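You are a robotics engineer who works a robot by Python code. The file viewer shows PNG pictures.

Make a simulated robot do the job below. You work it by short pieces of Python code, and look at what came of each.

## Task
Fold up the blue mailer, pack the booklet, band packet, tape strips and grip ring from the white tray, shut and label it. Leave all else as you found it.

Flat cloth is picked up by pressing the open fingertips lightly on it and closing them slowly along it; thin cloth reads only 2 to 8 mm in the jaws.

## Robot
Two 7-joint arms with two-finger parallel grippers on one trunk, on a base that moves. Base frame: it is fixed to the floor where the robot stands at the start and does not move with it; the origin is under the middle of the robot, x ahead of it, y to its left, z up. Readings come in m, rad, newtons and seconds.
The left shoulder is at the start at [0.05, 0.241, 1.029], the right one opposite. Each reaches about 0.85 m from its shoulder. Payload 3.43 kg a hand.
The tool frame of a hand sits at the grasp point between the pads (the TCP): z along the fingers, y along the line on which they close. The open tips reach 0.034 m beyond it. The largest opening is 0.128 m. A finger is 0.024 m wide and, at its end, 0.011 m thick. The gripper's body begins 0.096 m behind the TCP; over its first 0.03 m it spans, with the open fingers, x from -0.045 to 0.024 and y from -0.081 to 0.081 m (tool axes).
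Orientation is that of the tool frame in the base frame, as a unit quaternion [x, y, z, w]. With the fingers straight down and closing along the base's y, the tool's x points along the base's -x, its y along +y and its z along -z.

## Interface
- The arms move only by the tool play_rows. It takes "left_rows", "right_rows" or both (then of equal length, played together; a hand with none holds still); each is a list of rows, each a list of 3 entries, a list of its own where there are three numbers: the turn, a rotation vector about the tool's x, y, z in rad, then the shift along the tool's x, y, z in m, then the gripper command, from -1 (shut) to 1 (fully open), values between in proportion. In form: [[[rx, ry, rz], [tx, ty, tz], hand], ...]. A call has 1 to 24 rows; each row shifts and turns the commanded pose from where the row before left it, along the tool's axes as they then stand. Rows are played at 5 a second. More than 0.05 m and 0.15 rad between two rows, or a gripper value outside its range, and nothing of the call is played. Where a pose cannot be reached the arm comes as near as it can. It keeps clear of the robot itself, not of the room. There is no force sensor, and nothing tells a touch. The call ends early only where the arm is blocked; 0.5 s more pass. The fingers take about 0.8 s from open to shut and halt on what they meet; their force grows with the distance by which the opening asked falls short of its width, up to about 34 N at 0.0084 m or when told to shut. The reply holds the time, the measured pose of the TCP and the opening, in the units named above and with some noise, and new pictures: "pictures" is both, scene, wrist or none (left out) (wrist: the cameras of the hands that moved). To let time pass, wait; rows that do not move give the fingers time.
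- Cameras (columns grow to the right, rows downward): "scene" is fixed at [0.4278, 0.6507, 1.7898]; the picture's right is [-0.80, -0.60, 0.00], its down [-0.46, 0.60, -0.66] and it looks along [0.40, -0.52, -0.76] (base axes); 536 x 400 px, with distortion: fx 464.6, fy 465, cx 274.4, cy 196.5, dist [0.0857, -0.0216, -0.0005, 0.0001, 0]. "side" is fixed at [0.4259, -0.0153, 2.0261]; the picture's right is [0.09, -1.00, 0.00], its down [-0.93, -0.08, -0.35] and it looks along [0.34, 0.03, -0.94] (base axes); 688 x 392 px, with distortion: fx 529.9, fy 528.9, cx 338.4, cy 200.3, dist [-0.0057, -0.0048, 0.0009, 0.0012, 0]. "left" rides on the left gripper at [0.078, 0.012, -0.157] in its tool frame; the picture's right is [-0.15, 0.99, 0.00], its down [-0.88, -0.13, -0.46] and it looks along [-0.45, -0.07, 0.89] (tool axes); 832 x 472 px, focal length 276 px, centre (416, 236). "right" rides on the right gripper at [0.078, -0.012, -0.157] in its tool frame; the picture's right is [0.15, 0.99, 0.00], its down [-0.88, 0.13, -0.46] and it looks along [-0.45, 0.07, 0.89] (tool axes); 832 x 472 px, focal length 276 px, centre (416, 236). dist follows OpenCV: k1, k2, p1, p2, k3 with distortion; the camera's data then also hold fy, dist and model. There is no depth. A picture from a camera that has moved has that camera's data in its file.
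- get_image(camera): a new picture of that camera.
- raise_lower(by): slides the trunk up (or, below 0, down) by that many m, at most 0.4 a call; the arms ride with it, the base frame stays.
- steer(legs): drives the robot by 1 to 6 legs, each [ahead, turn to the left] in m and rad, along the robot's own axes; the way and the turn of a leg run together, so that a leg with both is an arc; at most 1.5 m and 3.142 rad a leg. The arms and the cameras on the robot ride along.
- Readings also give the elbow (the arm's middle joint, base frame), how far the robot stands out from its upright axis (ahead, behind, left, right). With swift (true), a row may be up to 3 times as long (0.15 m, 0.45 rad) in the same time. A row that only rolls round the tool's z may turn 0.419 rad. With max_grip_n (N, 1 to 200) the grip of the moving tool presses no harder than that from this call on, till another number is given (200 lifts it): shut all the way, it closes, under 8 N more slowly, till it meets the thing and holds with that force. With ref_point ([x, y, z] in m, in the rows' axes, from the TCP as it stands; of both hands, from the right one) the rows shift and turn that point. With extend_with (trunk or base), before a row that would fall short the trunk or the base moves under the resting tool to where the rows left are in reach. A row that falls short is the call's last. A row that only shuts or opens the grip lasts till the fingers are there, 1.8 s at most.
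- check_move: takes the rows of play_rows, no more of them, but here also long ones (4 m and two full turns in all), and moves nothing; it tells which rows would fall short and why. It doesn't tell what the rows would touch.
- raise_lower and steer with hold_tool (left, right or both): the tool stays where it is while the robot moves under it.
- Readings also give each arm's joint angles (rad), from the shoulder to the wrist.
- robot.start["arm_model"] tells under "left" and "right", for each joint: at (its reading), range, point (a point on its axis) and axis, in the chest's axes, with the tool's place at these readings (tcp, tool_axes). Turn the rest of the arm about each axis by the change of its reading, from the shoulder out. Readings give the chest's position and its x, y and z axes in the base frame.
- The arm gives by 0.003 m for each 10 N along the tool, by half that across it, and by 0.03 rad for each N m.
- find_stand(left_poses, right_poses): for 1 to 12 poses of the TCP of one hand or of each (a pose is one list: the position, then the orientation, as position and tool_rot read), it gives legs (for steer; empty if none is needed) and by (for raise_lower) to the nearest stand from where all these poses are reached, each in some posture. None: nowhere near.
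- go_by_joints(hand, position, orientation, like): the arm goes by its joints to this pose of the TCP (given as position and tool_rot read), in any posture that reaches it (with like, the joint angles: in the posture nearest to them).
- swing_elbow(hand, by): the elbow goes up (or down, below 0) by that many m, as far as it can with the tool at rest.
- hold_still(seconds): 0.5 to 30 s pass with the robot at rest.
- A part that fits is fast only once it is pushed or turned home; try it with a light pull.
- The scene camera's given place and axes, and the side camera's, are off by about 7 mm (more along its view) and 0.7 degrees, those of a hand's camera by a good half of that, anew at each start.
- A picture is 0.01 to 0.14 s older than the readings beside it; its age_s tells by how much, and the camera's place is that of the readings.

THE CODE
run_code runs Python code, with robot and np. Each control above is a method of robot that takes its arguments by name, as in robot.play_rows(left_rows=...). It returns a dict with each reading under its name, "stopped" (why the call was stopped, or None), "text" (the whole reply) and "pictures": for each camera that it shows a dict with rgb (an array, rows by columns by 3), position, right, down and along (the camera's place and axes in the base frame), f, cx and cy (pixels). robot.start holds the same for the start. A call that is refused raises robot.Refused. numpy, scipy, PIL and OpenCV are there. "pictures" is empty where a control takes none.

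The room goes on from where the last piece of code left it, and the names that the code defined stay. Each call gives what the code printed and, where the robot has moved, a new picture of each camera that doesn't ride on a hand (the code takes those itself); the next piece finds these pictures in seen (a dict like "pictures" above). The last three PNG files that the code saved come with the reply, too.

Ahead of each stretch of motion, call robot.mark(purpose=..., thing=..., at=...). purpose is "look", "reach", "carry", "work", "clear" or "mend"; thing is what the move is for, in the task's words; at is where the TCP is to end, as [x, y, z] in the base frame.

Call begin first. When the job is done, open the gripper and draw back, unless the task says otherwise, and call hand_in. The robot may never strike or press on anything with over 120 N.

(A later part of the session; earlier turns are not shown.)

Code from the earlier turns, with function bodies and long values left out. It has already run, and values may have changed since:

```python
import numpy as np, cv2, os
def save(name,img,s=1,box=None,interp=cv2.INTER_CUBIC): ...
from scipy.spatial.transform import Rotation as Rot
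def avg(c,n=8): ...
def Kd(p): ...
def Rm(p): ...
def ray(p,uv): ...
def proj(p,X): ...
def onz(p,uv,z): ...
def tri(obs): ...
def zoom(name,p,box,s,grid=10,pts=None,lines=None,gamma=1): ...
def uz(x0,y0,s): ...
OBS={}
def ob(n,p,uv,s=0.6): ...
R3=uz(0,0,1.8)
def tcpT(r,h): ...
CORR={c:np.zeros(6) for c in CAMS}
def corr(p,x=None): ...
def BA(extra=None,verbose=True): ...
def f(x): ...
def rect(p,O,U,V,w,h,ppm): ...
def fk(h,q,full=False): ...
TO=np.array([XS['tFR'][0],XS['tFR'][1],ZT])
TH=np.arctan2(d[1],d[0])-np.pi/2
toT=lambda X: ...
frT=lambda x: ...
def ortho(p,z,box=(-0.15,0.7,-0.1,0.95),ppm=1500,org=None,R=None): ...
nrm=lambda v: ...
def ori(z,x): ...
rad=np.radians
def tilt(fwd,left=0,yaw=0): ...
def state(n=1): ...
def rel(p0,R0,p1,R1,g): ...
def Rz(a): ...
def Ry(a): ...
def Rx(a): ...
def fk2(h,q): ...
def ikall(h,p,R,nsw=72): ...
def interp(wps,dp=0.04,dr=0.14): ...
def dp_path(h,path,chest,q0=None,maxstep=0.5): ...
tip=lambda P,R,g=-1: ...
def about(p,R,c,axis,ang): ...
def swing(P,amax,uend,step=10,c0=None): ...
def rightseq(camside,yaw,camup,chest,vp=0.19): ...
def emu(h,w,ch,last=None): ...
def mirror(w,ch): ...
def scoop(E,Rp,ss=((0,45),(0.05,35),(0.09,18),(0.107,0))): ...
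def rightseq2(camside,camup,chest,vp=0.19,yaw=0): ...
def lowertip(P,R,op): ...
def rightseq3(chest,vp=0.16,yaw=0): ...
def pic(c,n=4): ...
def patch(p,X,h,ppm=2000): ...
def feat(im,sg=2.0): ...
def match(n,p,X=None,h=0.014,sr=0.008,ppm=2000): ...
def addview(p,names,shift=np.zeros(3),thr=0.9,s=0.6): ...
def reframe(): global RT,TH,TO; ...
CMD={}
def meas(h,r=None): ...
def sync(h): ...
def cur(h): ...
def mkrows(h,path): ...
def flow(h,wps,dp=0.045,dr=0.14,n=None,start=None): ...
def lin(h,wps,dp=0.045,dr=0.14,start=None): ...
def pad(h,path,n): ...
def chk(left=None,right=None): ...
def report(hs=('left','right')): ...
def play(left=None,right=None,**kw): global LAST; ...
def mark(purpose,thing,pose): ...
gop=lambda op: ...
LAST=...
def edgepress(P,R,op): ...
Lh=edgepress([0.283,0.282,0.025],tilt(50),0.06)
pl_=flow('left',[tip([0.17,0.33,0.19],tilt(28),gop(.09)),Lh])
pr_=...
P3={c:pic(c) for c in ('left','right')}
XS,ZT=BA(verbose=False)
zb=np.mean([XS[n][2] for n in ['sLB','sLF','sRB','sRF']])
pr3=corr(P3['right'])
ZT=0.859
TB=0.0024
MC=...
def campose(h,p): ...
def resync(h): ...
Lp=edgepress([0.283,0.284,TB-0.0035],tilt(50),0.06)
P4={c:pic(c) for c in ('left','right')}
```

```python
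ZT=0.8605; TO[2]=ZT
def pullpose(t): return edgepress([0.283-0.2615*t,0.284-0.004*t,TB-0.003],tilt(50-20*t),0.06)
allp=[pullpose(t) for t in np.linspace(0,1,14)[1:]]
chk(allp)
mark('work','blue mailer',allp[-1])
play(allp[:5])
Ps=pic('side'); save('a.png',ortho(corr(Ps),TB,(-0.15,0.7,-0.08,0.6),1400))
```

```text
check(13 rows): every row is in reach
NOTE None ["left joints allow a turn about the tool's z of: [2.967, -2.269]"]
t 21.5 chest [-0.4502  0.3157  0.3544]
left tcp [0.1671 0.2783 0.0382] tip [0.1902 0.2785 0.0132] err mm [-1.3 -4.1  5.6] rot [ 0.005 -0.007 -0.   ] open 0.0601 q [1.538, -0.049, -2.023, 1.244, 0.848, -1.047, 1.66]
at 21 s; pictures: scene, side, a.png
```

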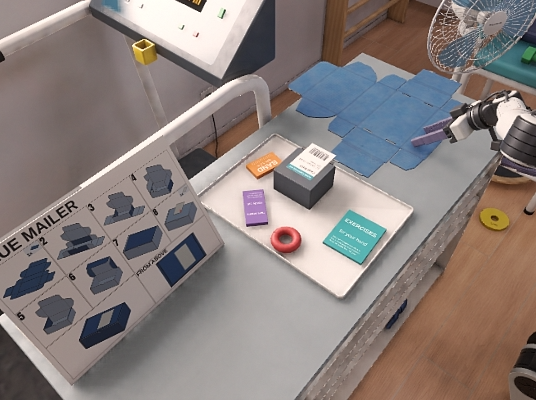

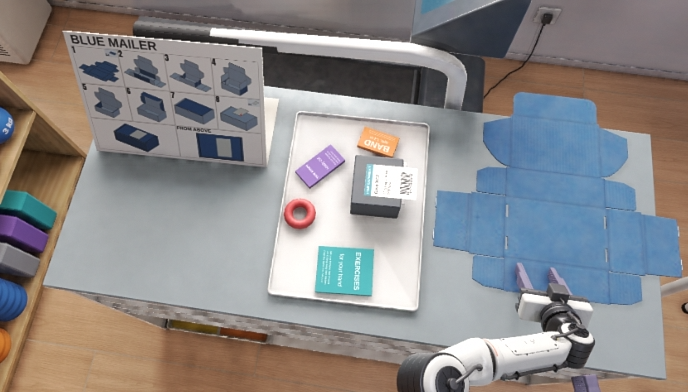

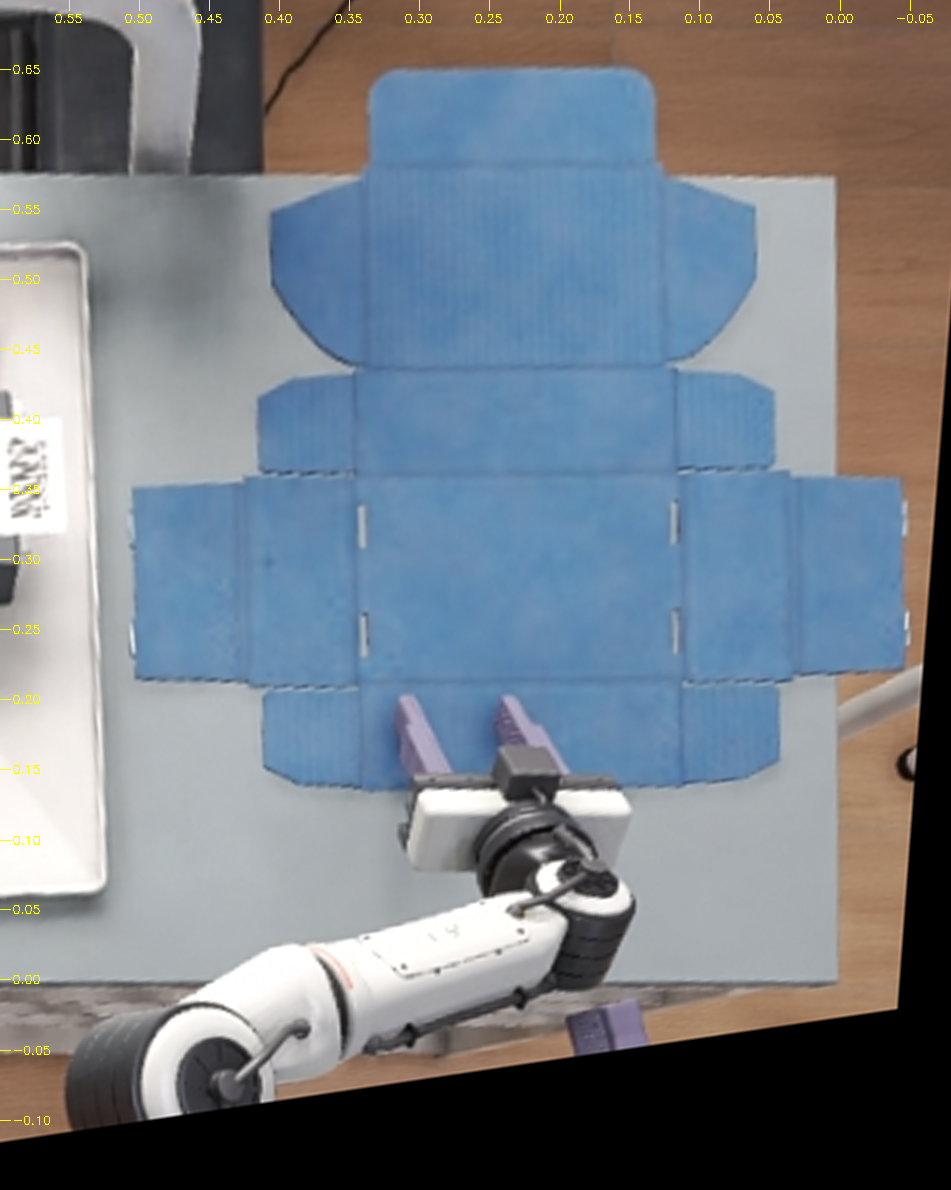

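```python
P5={c:pic(c) for c in ('left','right')}
print(LAST['text'])
print((toT(campose('left',P5['left'])[0])-cur('left')[0])*1000)
zoom('a.png',P5['left'],(250,100,600,330),4,20)
zoom('b.png',P5['right'],(360,110,460,230),8,10)
zoom('c.png',P4['right'],(360,110,460,230),8,10)
```

```text
time: 21.5
left_position: [0.707, -0.4136, 0.8987]
left_tool_rot: [0.03, 0.931, -0.009, 0.364]
left_opening: 0.0601
left_joint angles: [1.538, -0.049, -2.023, 1.244, 0.848, -1.047, 1.66]
left_elbow: [0.4602, -0.1443, 1.1986]
right_position: [0.4813, -0.5168, 0.8597]
right_tool_rot: [0.547, -0.449, 0.45, -0.545]
right_opening: 0.0501
right_joint angles: [0.579, 0.866, -1.892, 1.957, -1.304, -1.382, 0.548]
right_elbow: [0.2376, -0.8105, 1.0282]
left joints allow a turn about the tool's z of: [2.967, -2.269]
trunk travel left (down, up): [-0.387, 0.014]
robot x, y, heading: [0.0944, -0.3416, -0.038]
stands out: [0.65, 0.28, 0.297, 0.532]
chest position: [0.0932, -0.3379, 1.2149]
chest axes: [[0.9992, -0.0409, 0.0], [0.0409, 0.9992, 0.0], [0.0, 0.0, 1.0]]
[-0.9349 -3.5542  3.7471]
at 21 s; pictures: a.png, b.png, c.png
```

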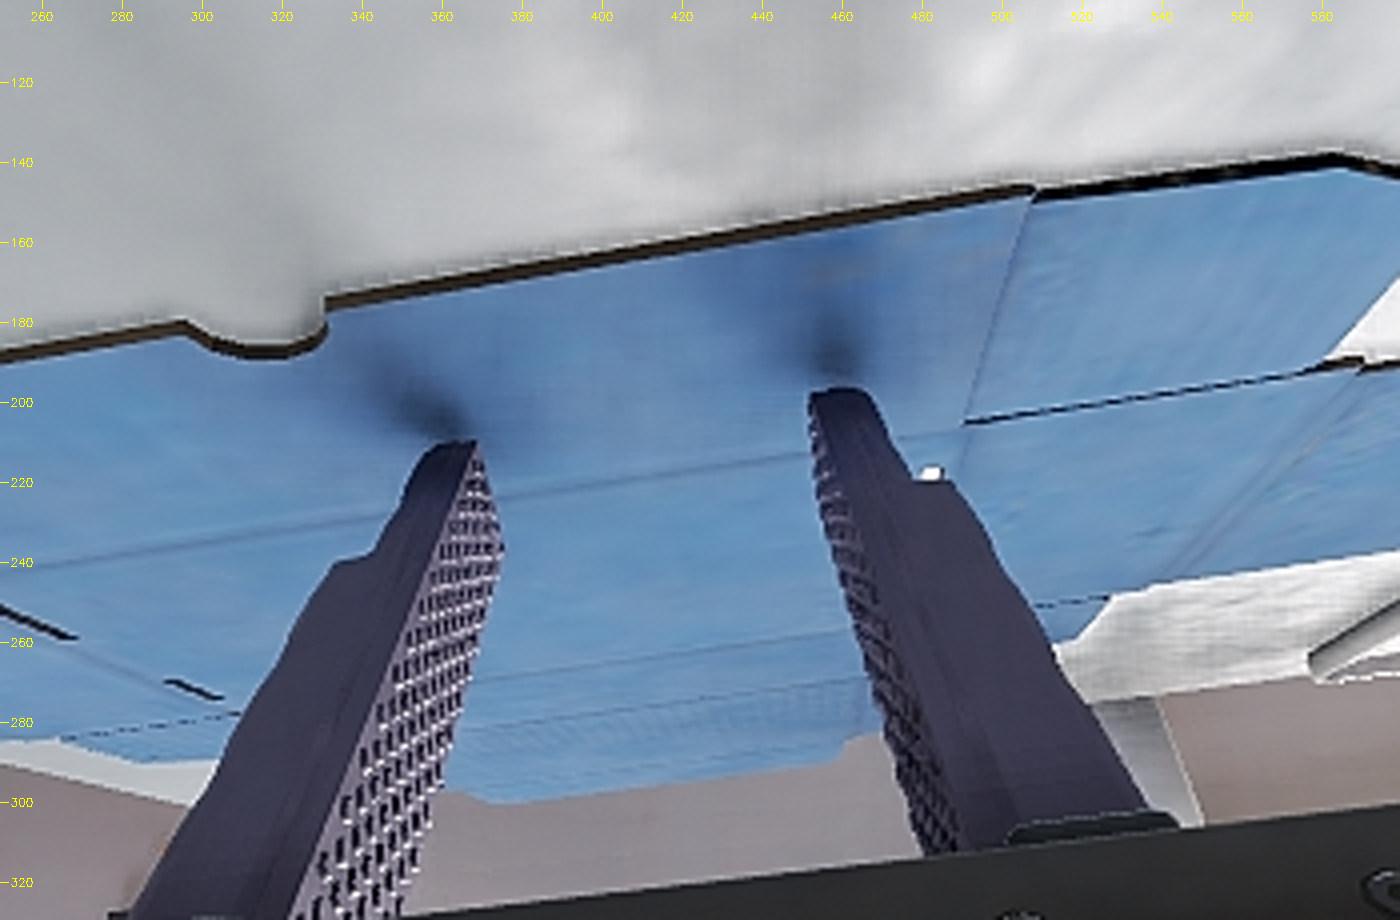

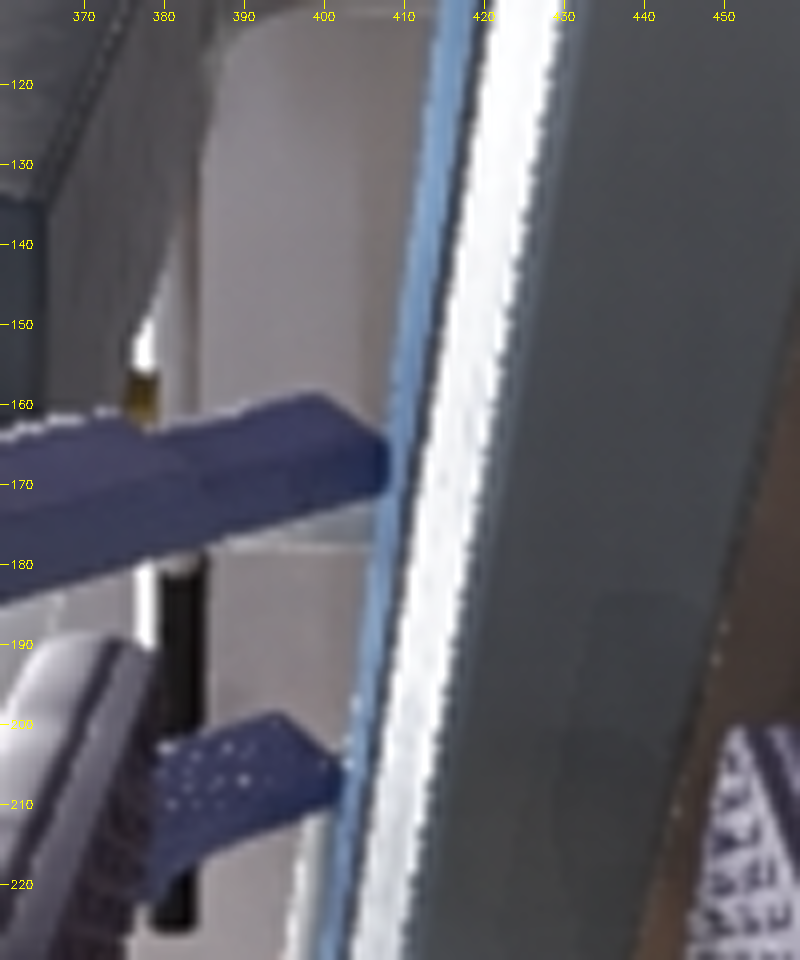

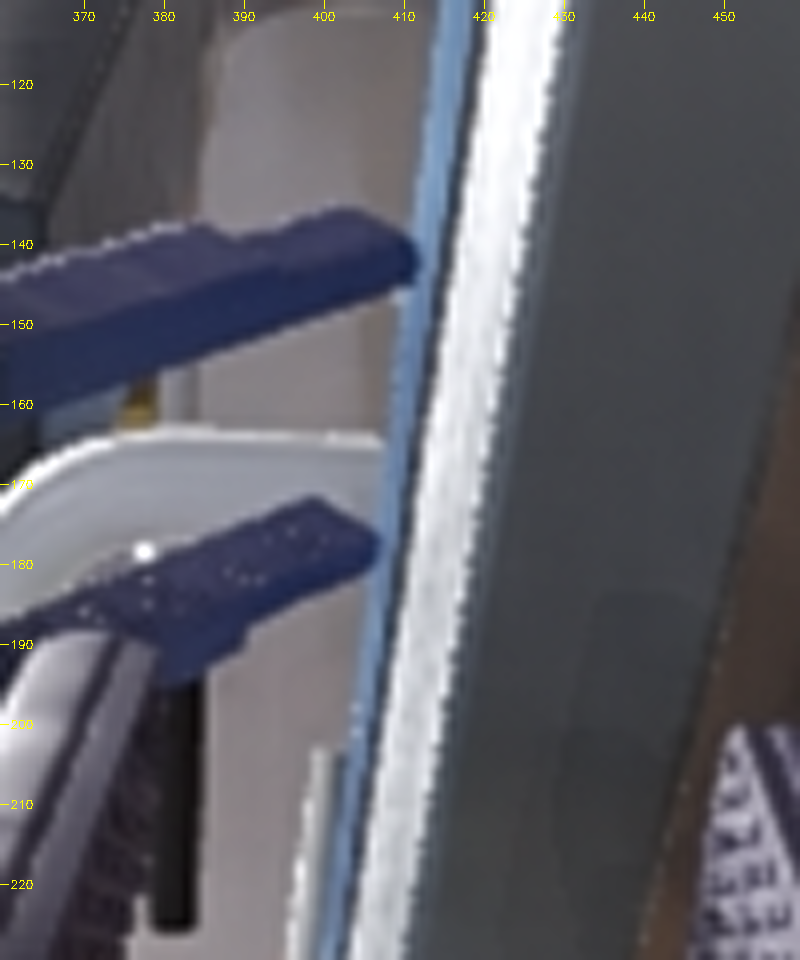

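```python
resync('left')
def pullpose(t,dz=-0.004): return edgepress([0.262-0.2465*t,0.288,TB+dz],Rz(rad(-0.75)*t)@tilt(50-20*t),0.06)
a=flow('left',[edgepress([0.22,0.283,0.014],tilt(46),0.06),edgepress([0.262,0.288,0.012],tilt(50),0.06)])
a+=[pullpose(0,0.003),pullpose(0),pullpose(0)]
b=[pullpose(t) for t in np.linspace(0,1,12)[1:]]
chk(a+b); print(len(a),len(b))
mark('mend','blue mailer',b[-1])
play(a+b)
Ps=pic('side'); save('a.png',ortho(corr(Ps),TB,(-0.15,0.7,-0.08,0.6),1400))
P5={c:pic(c) for c in ('left','right')}
print((toT(campose('left',P5['left'])[0])-cur('left')[0])*1000)
zoom('b.png',P5['left'],(0,0,832,472),1.8,40);zoom('c.png',P5['right'],(0,0,832,472),1.8,40)
```

```text
left cam-reading mm [ 0.4  0.5 -1.8]
check(16 rows): every row is in reach
5 11
NOTE None ["left joints allow a turn about the tool's z of: [3.491, -2.269]"]
t 25.1 chest [-0.4507  0.316   0.3542]
left tcp [0.0126 0.2879 0.0378] tip [0.0297 0.2877 0.0084] err mm [ 3.7 -0.2  4. ] rot [ 0.    -0.005  0.005] open 0.0601 q [1.606, 0.068, -1.972, 1.772, 0.972, -1.281, 1.868]
[2.9566 1.0121 3.1095]
at 25 s; pictures: scene, side, a.png, b.png, c.png
```

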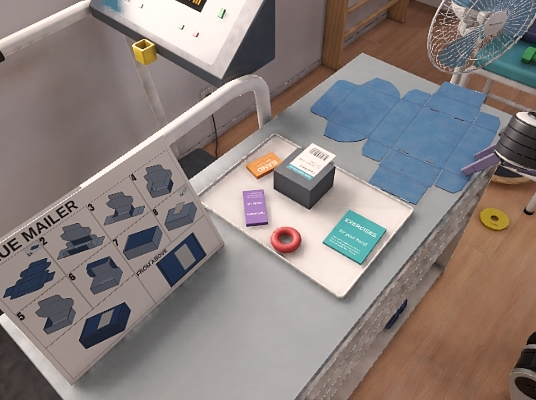

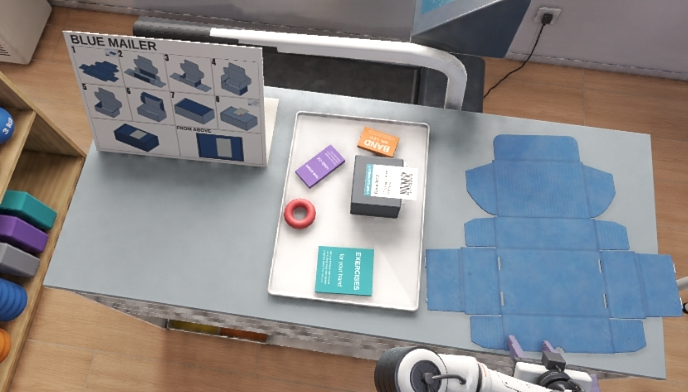

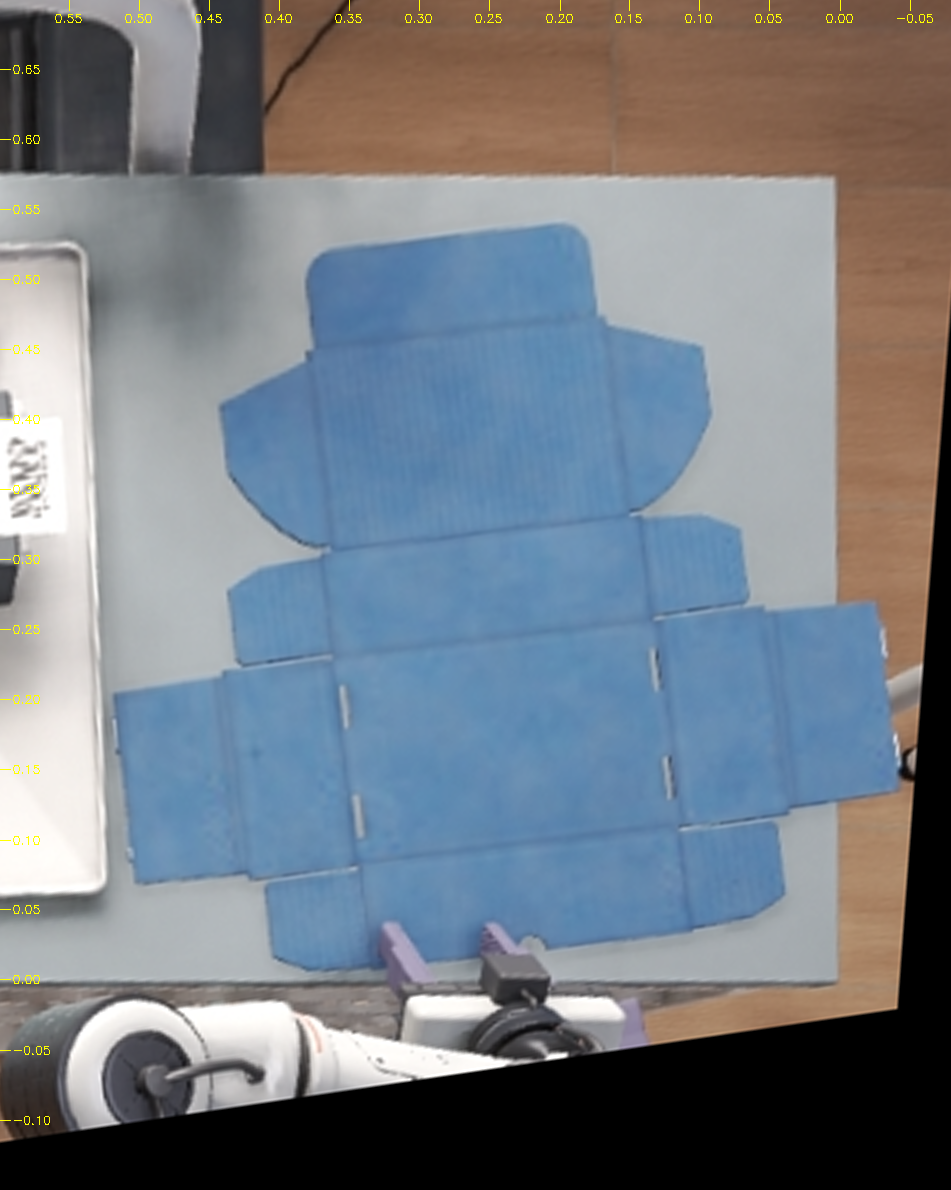

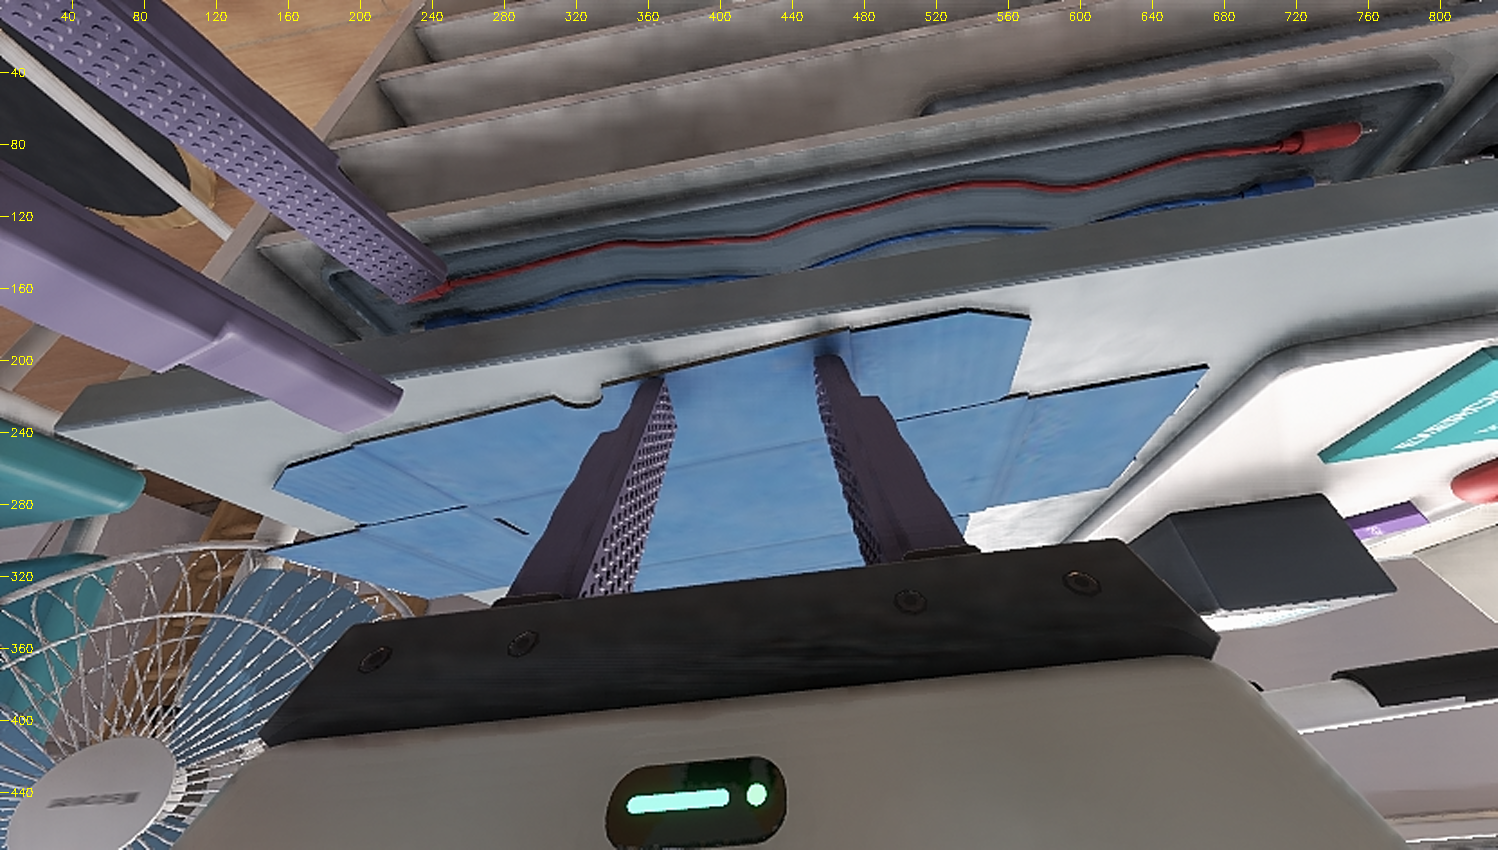

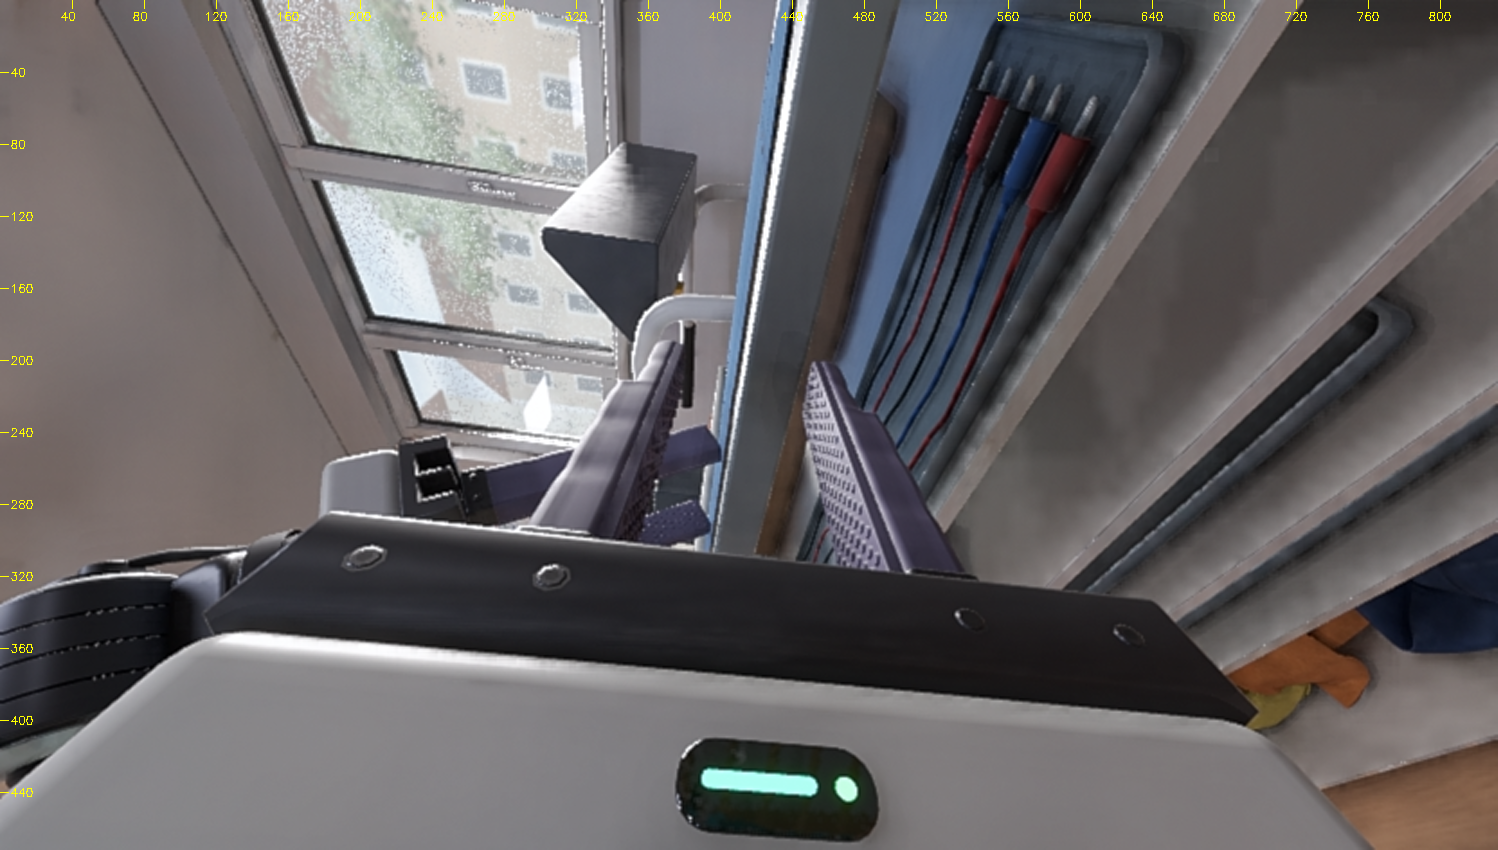

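```python
H=edgepress([0.205,0.222,0.010],Rz(rad(6))@tilt(28),0.06)
a=flow('left',[edgepress([0.04,0.283,0.014],tilt(30),0.06),edgepress([0.12,0.255,0.02],Rz(rad(3))@tilt(29),0.06),H])
def pullpose(s,dz=-0.004): return edgepress([0.205-s,0.222-0.05*min(s,0.13),TB+dz],Rz(rad(6-6.5*min(1,s/0.13)))@tilt(28),0.06)
chk(a+[pullpose(s) for s in (0,0.05,0.1,0.13,0.16,0.18)])
```

```text
check(11 rows): left hand would fall short: row 5 (row 5: the arm would meet the robot's body; short by 0.028 m and 0.017 rad; another posture of the arm reaches the last pose; with extend_with the robot looks for a place from which the rows are in reach)
at 25 s; pictures: scene, side
```

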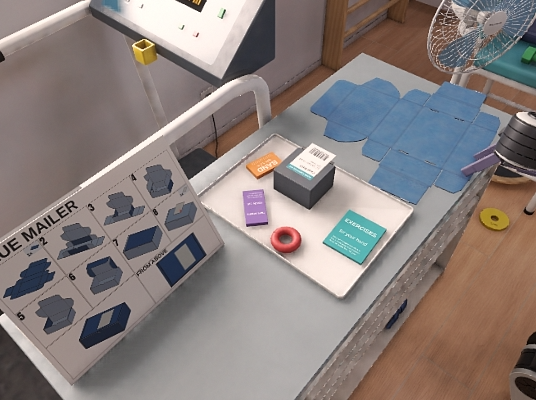

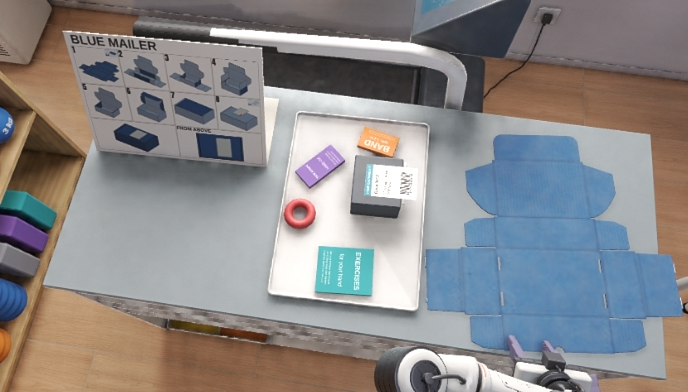

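```python
Y0=-22
def pullpose(s,dz=-0.004): return edgepress([0.195-s,0.222-0.03*min(s,0.13),TB+dz],Rz(rad(Y0-6.5*min(1,s/0.13)))@tilt(28),0.06)
H=pullpose(0,0.008)
a=flow('left',[edgepress([0.04,0.283,0.014],Rz(rad(-4))@tilt(30),0.06),edgepress([0.12,0.255,0.02],Rz(rad(-14))@tilt(29),0.06),H])
if chk(a+[pullpose(s) for s in (0,0.05,0.1,0.13,0.16,0.18)]):
    mark('mend','blue mailer',pullpose(0.13))
    play(a); e=robot.get_image(camera='left')['pictures']['left']; print('free-air error',(toT(campose('left',e)[0])-cur('left')[0])*1000)
    resync('left')
    play([pullpose(0,0.002),pullpose(0),pullpose(0)]+[pullpose(s) for s in (0.012,0.024,0.036,0.048,0.06)])
    Ps=pic('side'); save('a.png',ortho(corr(Ps),TB,(-0.15,0.7,-0.08,0.6),1400))
    P5={c:pic(c) for c in ('left','right')}
    print((toT(campose('left',P5['left'])[0])-cur('left')[0])*1000)
    zoom('b.png',P5['left'],(0,0,832,472),1.8,40)
```

```text
check(11 rows): every row is in reach
NOTE None ["left joints allow a turn about the tool's z of: [3.665, -2.443]"]
t 26.5 chest [-0.451   0.3163  0.3541]
left tcp [0.1922 0.2254 0.0421] tip [0.2069 0.2195 0.012 ] err mm [ 2.2  1.4 -4. ] rot [0.001 0.004 0.004] open 0.0601 q [1.457, -0.195, -1.81, 0.726, 1.367, -0.935, 0.649]
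free-air error [ 1.5413  2.141  -5.926 ]
left cam-reading mm [-0.6  0.8 -2. ]
NOTE None ["left joints allow a turn about the tool's z of: [4.014, -2.618]"]
t 28.5 chest [-0.4513  0.3158  0.3568]
left tcp [0.1285 0.2206 0.0384] tip [0.1431 0.2138 0.0084] err mm [-1.6 -1.8  4.3] rot [-0.004 -0.003  0.002] open 0.0601 q [1.532, -0.058, -1.906, 1.162, 1.251, -0.92, 0.956]
[-0.7227  0.161   2.6314]
at 28 s; pictures: scene, side, a.png, b.png
```

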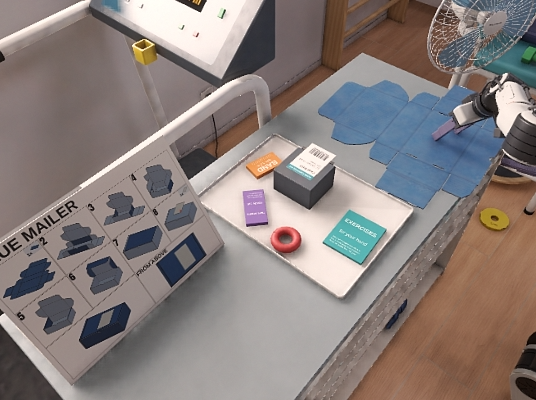

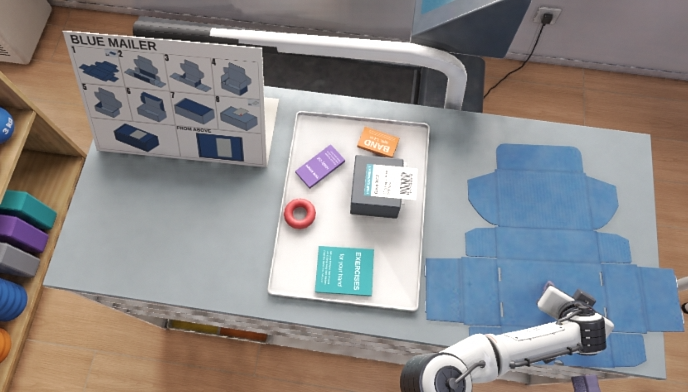

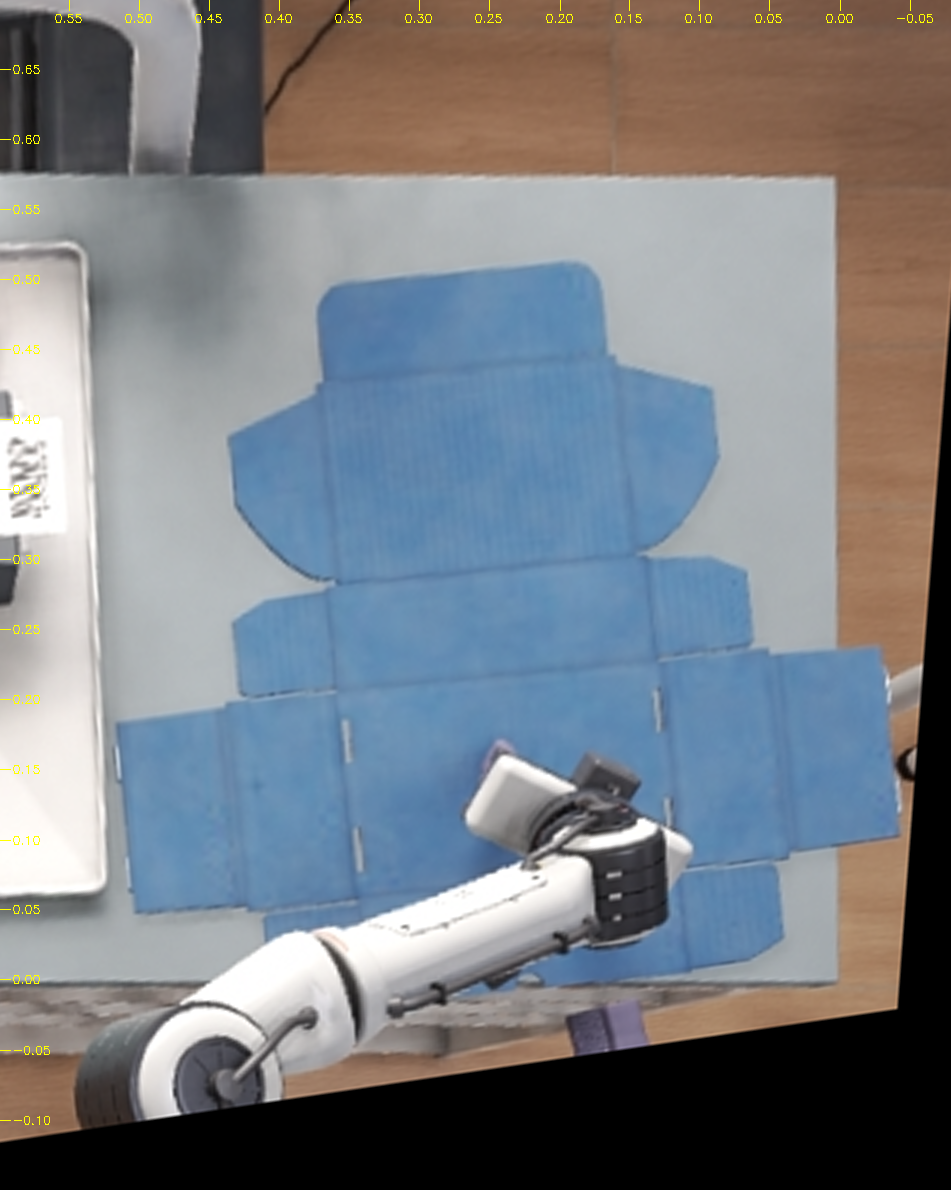

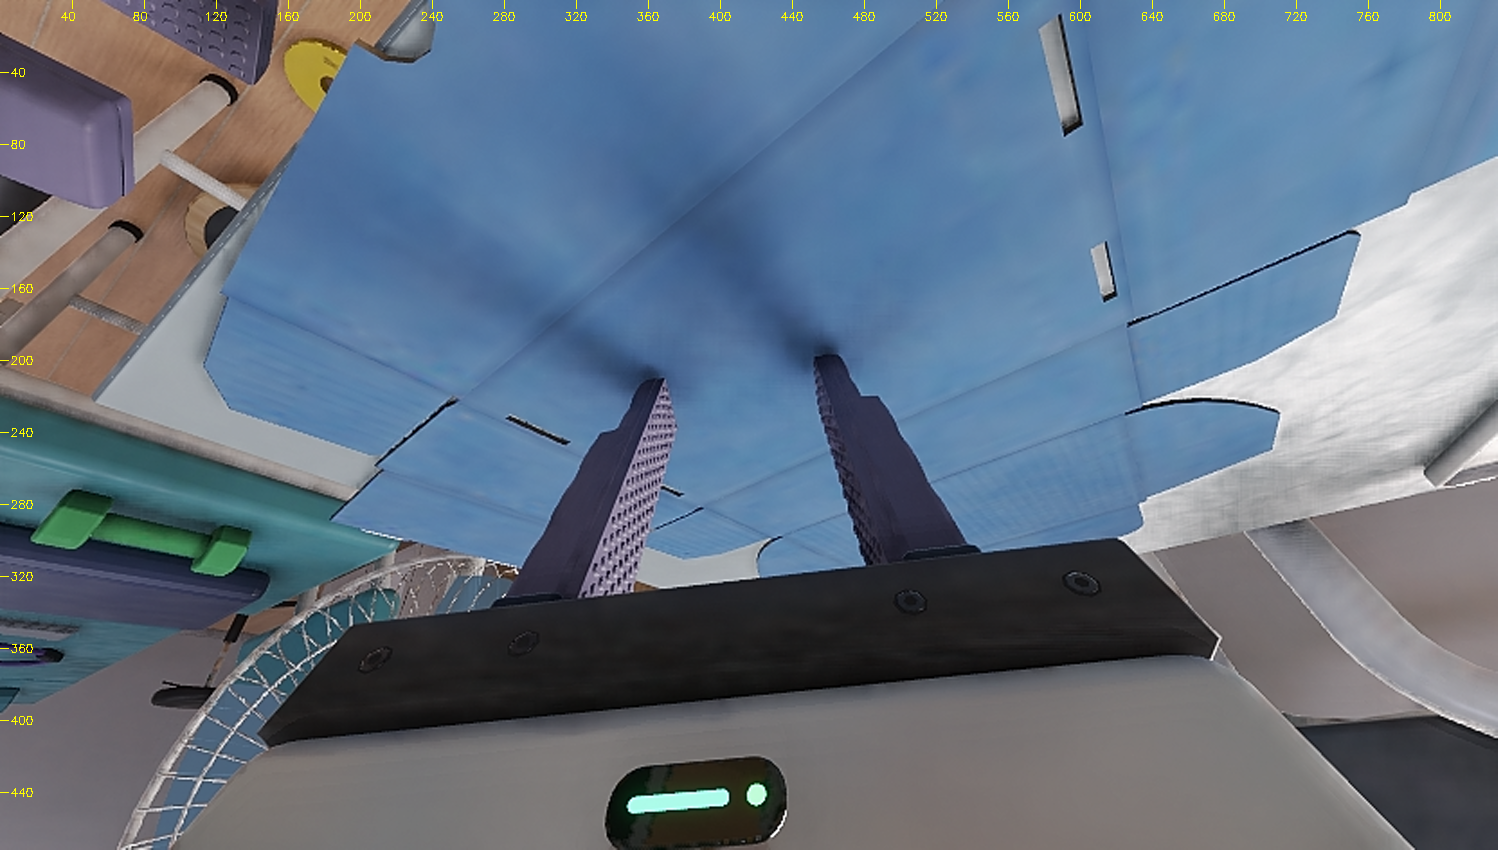

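```python
resync('left'); c=cur('left'); e0=c[0]+0.034*c[1][:,2]+0.012*c[1][:,0]; print(e0)
R0=c[1]
def pullpose(s,dz=-0.0025): return edgepress([e0[0]-s,e0[1]-0.06*s,TB+dz],Rz(rad(-5*min(1,s/0.104)))@Rz(rad(-25))@tilt(28),0.06)
mark('work','blue mailer',pullpose(0.104))
play([pullpose(0)]+[pullpose(s) for s in (0.008,0.02,0.034,0.05)])
Ps=pic('side'); save('a.png',ortho(corr(Ps),TB,(-0.15,0.7,-0.08,0.6),1400))
P5={c:pic(c) for c in ('left','right')}
print((toT(campose('left',P5['left'])[0])-cur('left')[0])*1000)
zoom('b.png',P5['left'],(0,0,832,472),1.8,40)
```

```text
left cam-reading mm [ 1.   1.9 -1.7]
[0.1339 0.2192 0.0019]
NOTE None ["left joints allow a turn about the tool's z of: [4.189, -2.618]"]
t 30.0 chest [-0.4512  0.3158  0.3568]
left tcp [0.0805 0.216  0.0386] tip [0.0948 0.2086 0.0086] err mm [ 1.3 -2.7  3. ] rot [-0.001 -0.004 -0.002] open 0.0601 q [1.553, -0.014, -1.913, 1.377, 1.157, -0.958, 1.101]
[ 0.9166 -0.9876  2.1118]
at 30 s; pictures: scene, side, a.png, b.png
```

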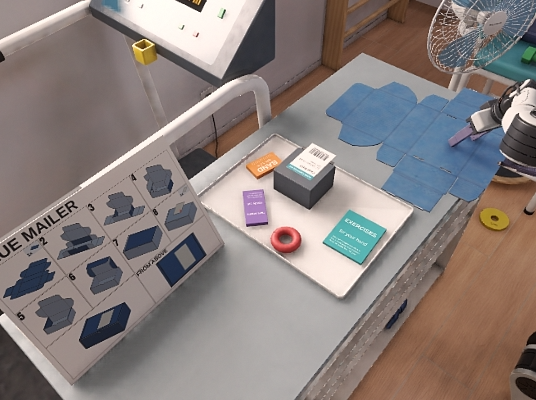

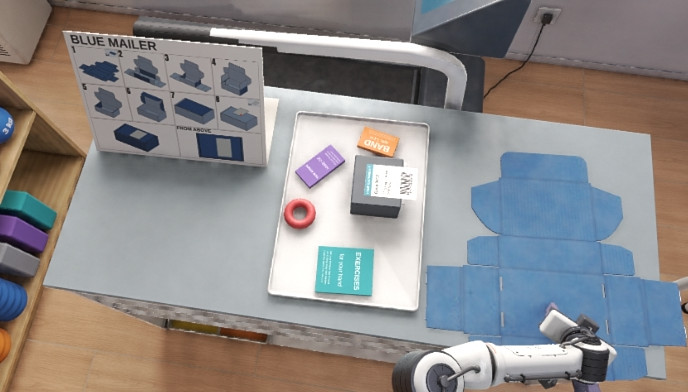

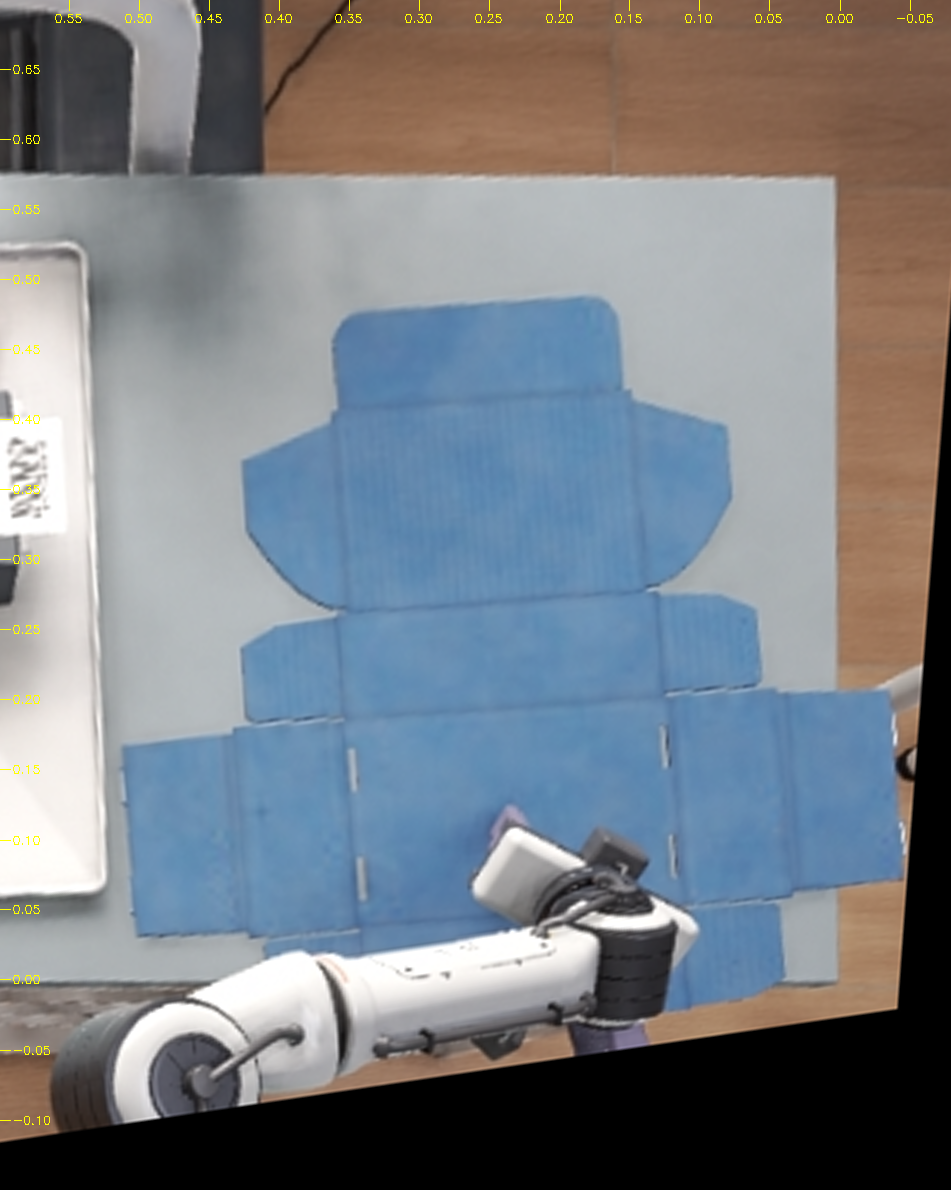

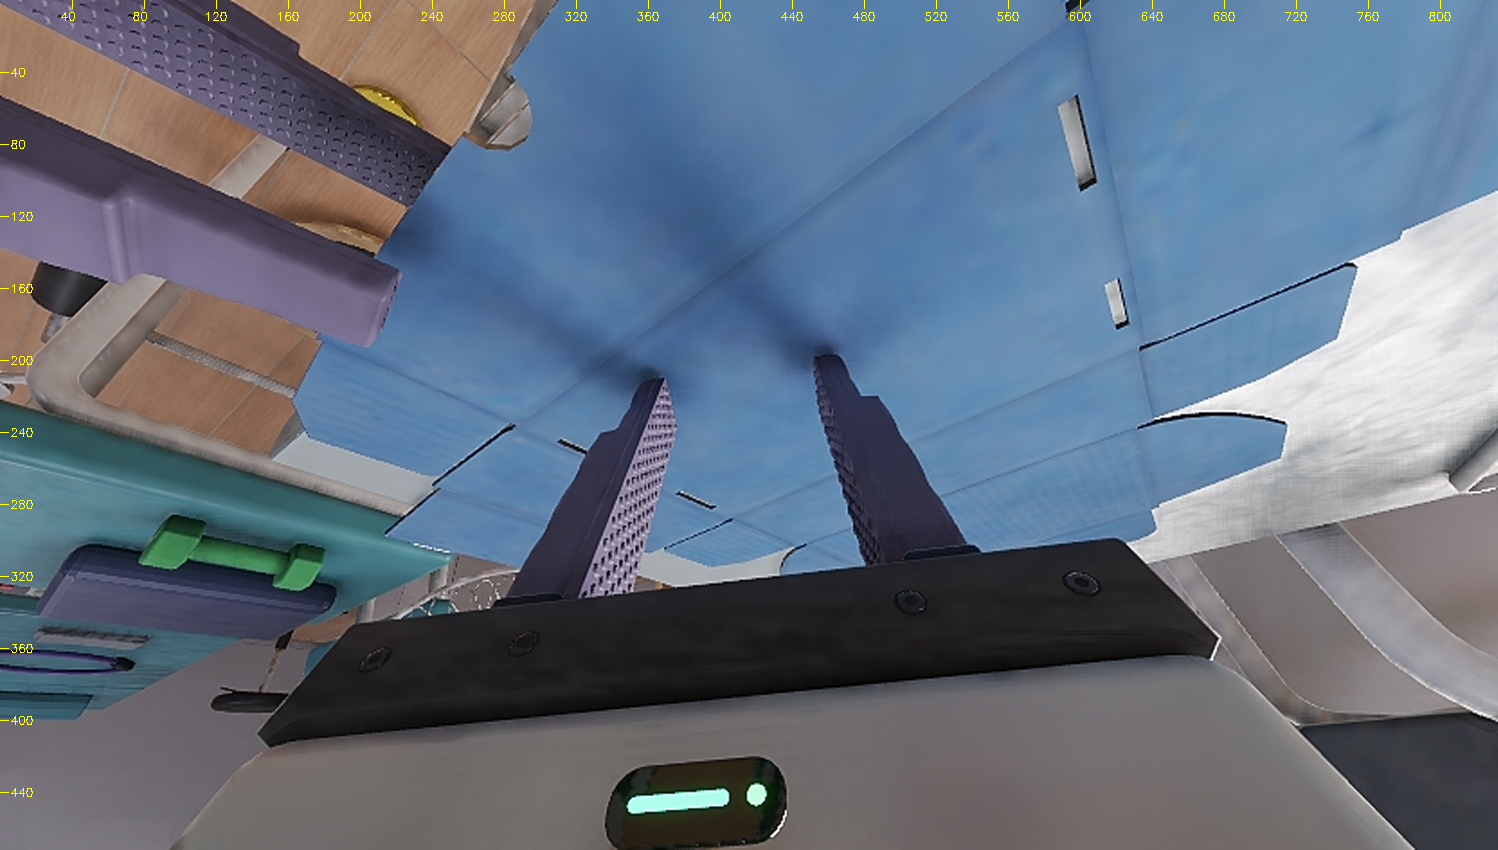

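```python
def pullpose(s,dz=-0.0025): return edgepress([e0[0]-s,e0[1]-0.06*s,TB+dz],Rz(rad(-5*s/0.104))@Rz(rad(-25))@tilt(28),0.06)
a=[pullpose(s) for s in (0.062,0.077,0.092,0.104)]
Lpark=tip([0.02,0.46,0.20],tilt(15,-22),-1)
a+=flow('left',[pullpose(0.104,0.012),tip([0.03,0.30,0.10],Rz(rad(-18))@tilt(22,-8),-0.5),Lpark],start=a[-1])
if chk(a):
    mark('work','blue mailer',a[3]); play(a)
    Ps=pic('side'); save('a.png',ortho(corr(Ps),TB,(-0.15,0.7,-0.08,0.6),1400))
    P5={c:pic(c) for c in ('left','right')}
    print((toT(campose('left',P5['left'])[0])-cur('left')[0])*1000)
    zoom('b.png',P5['left'],(0,0,832,472),1.8,40);zoom('c.png',P5['right'],(0,0,832,472),1.8,40)
```

```text
check(12 rows): every row is in reach
NOTE None ["left joints allow a turn about the tool's z of: [4.014, -1.92]"]
t 32.9 chest [-0.4509  0.3153  0.3571]
left tcp [0.0113 0.4721 0.2342] tip [0.0202 0.4598 0.2038] err mm [ 0.1 -0.2  3.7] rot [-0.001 -0.003 -0.005] open 0.0002 q [1.871, 0.953, -1.642, 1.991, 1.766, -1.196, 1.073]
[-0.0309  0.1327  3.3818]
at 33 s; pictures: scene, side, a.png, b.png, c.png
```

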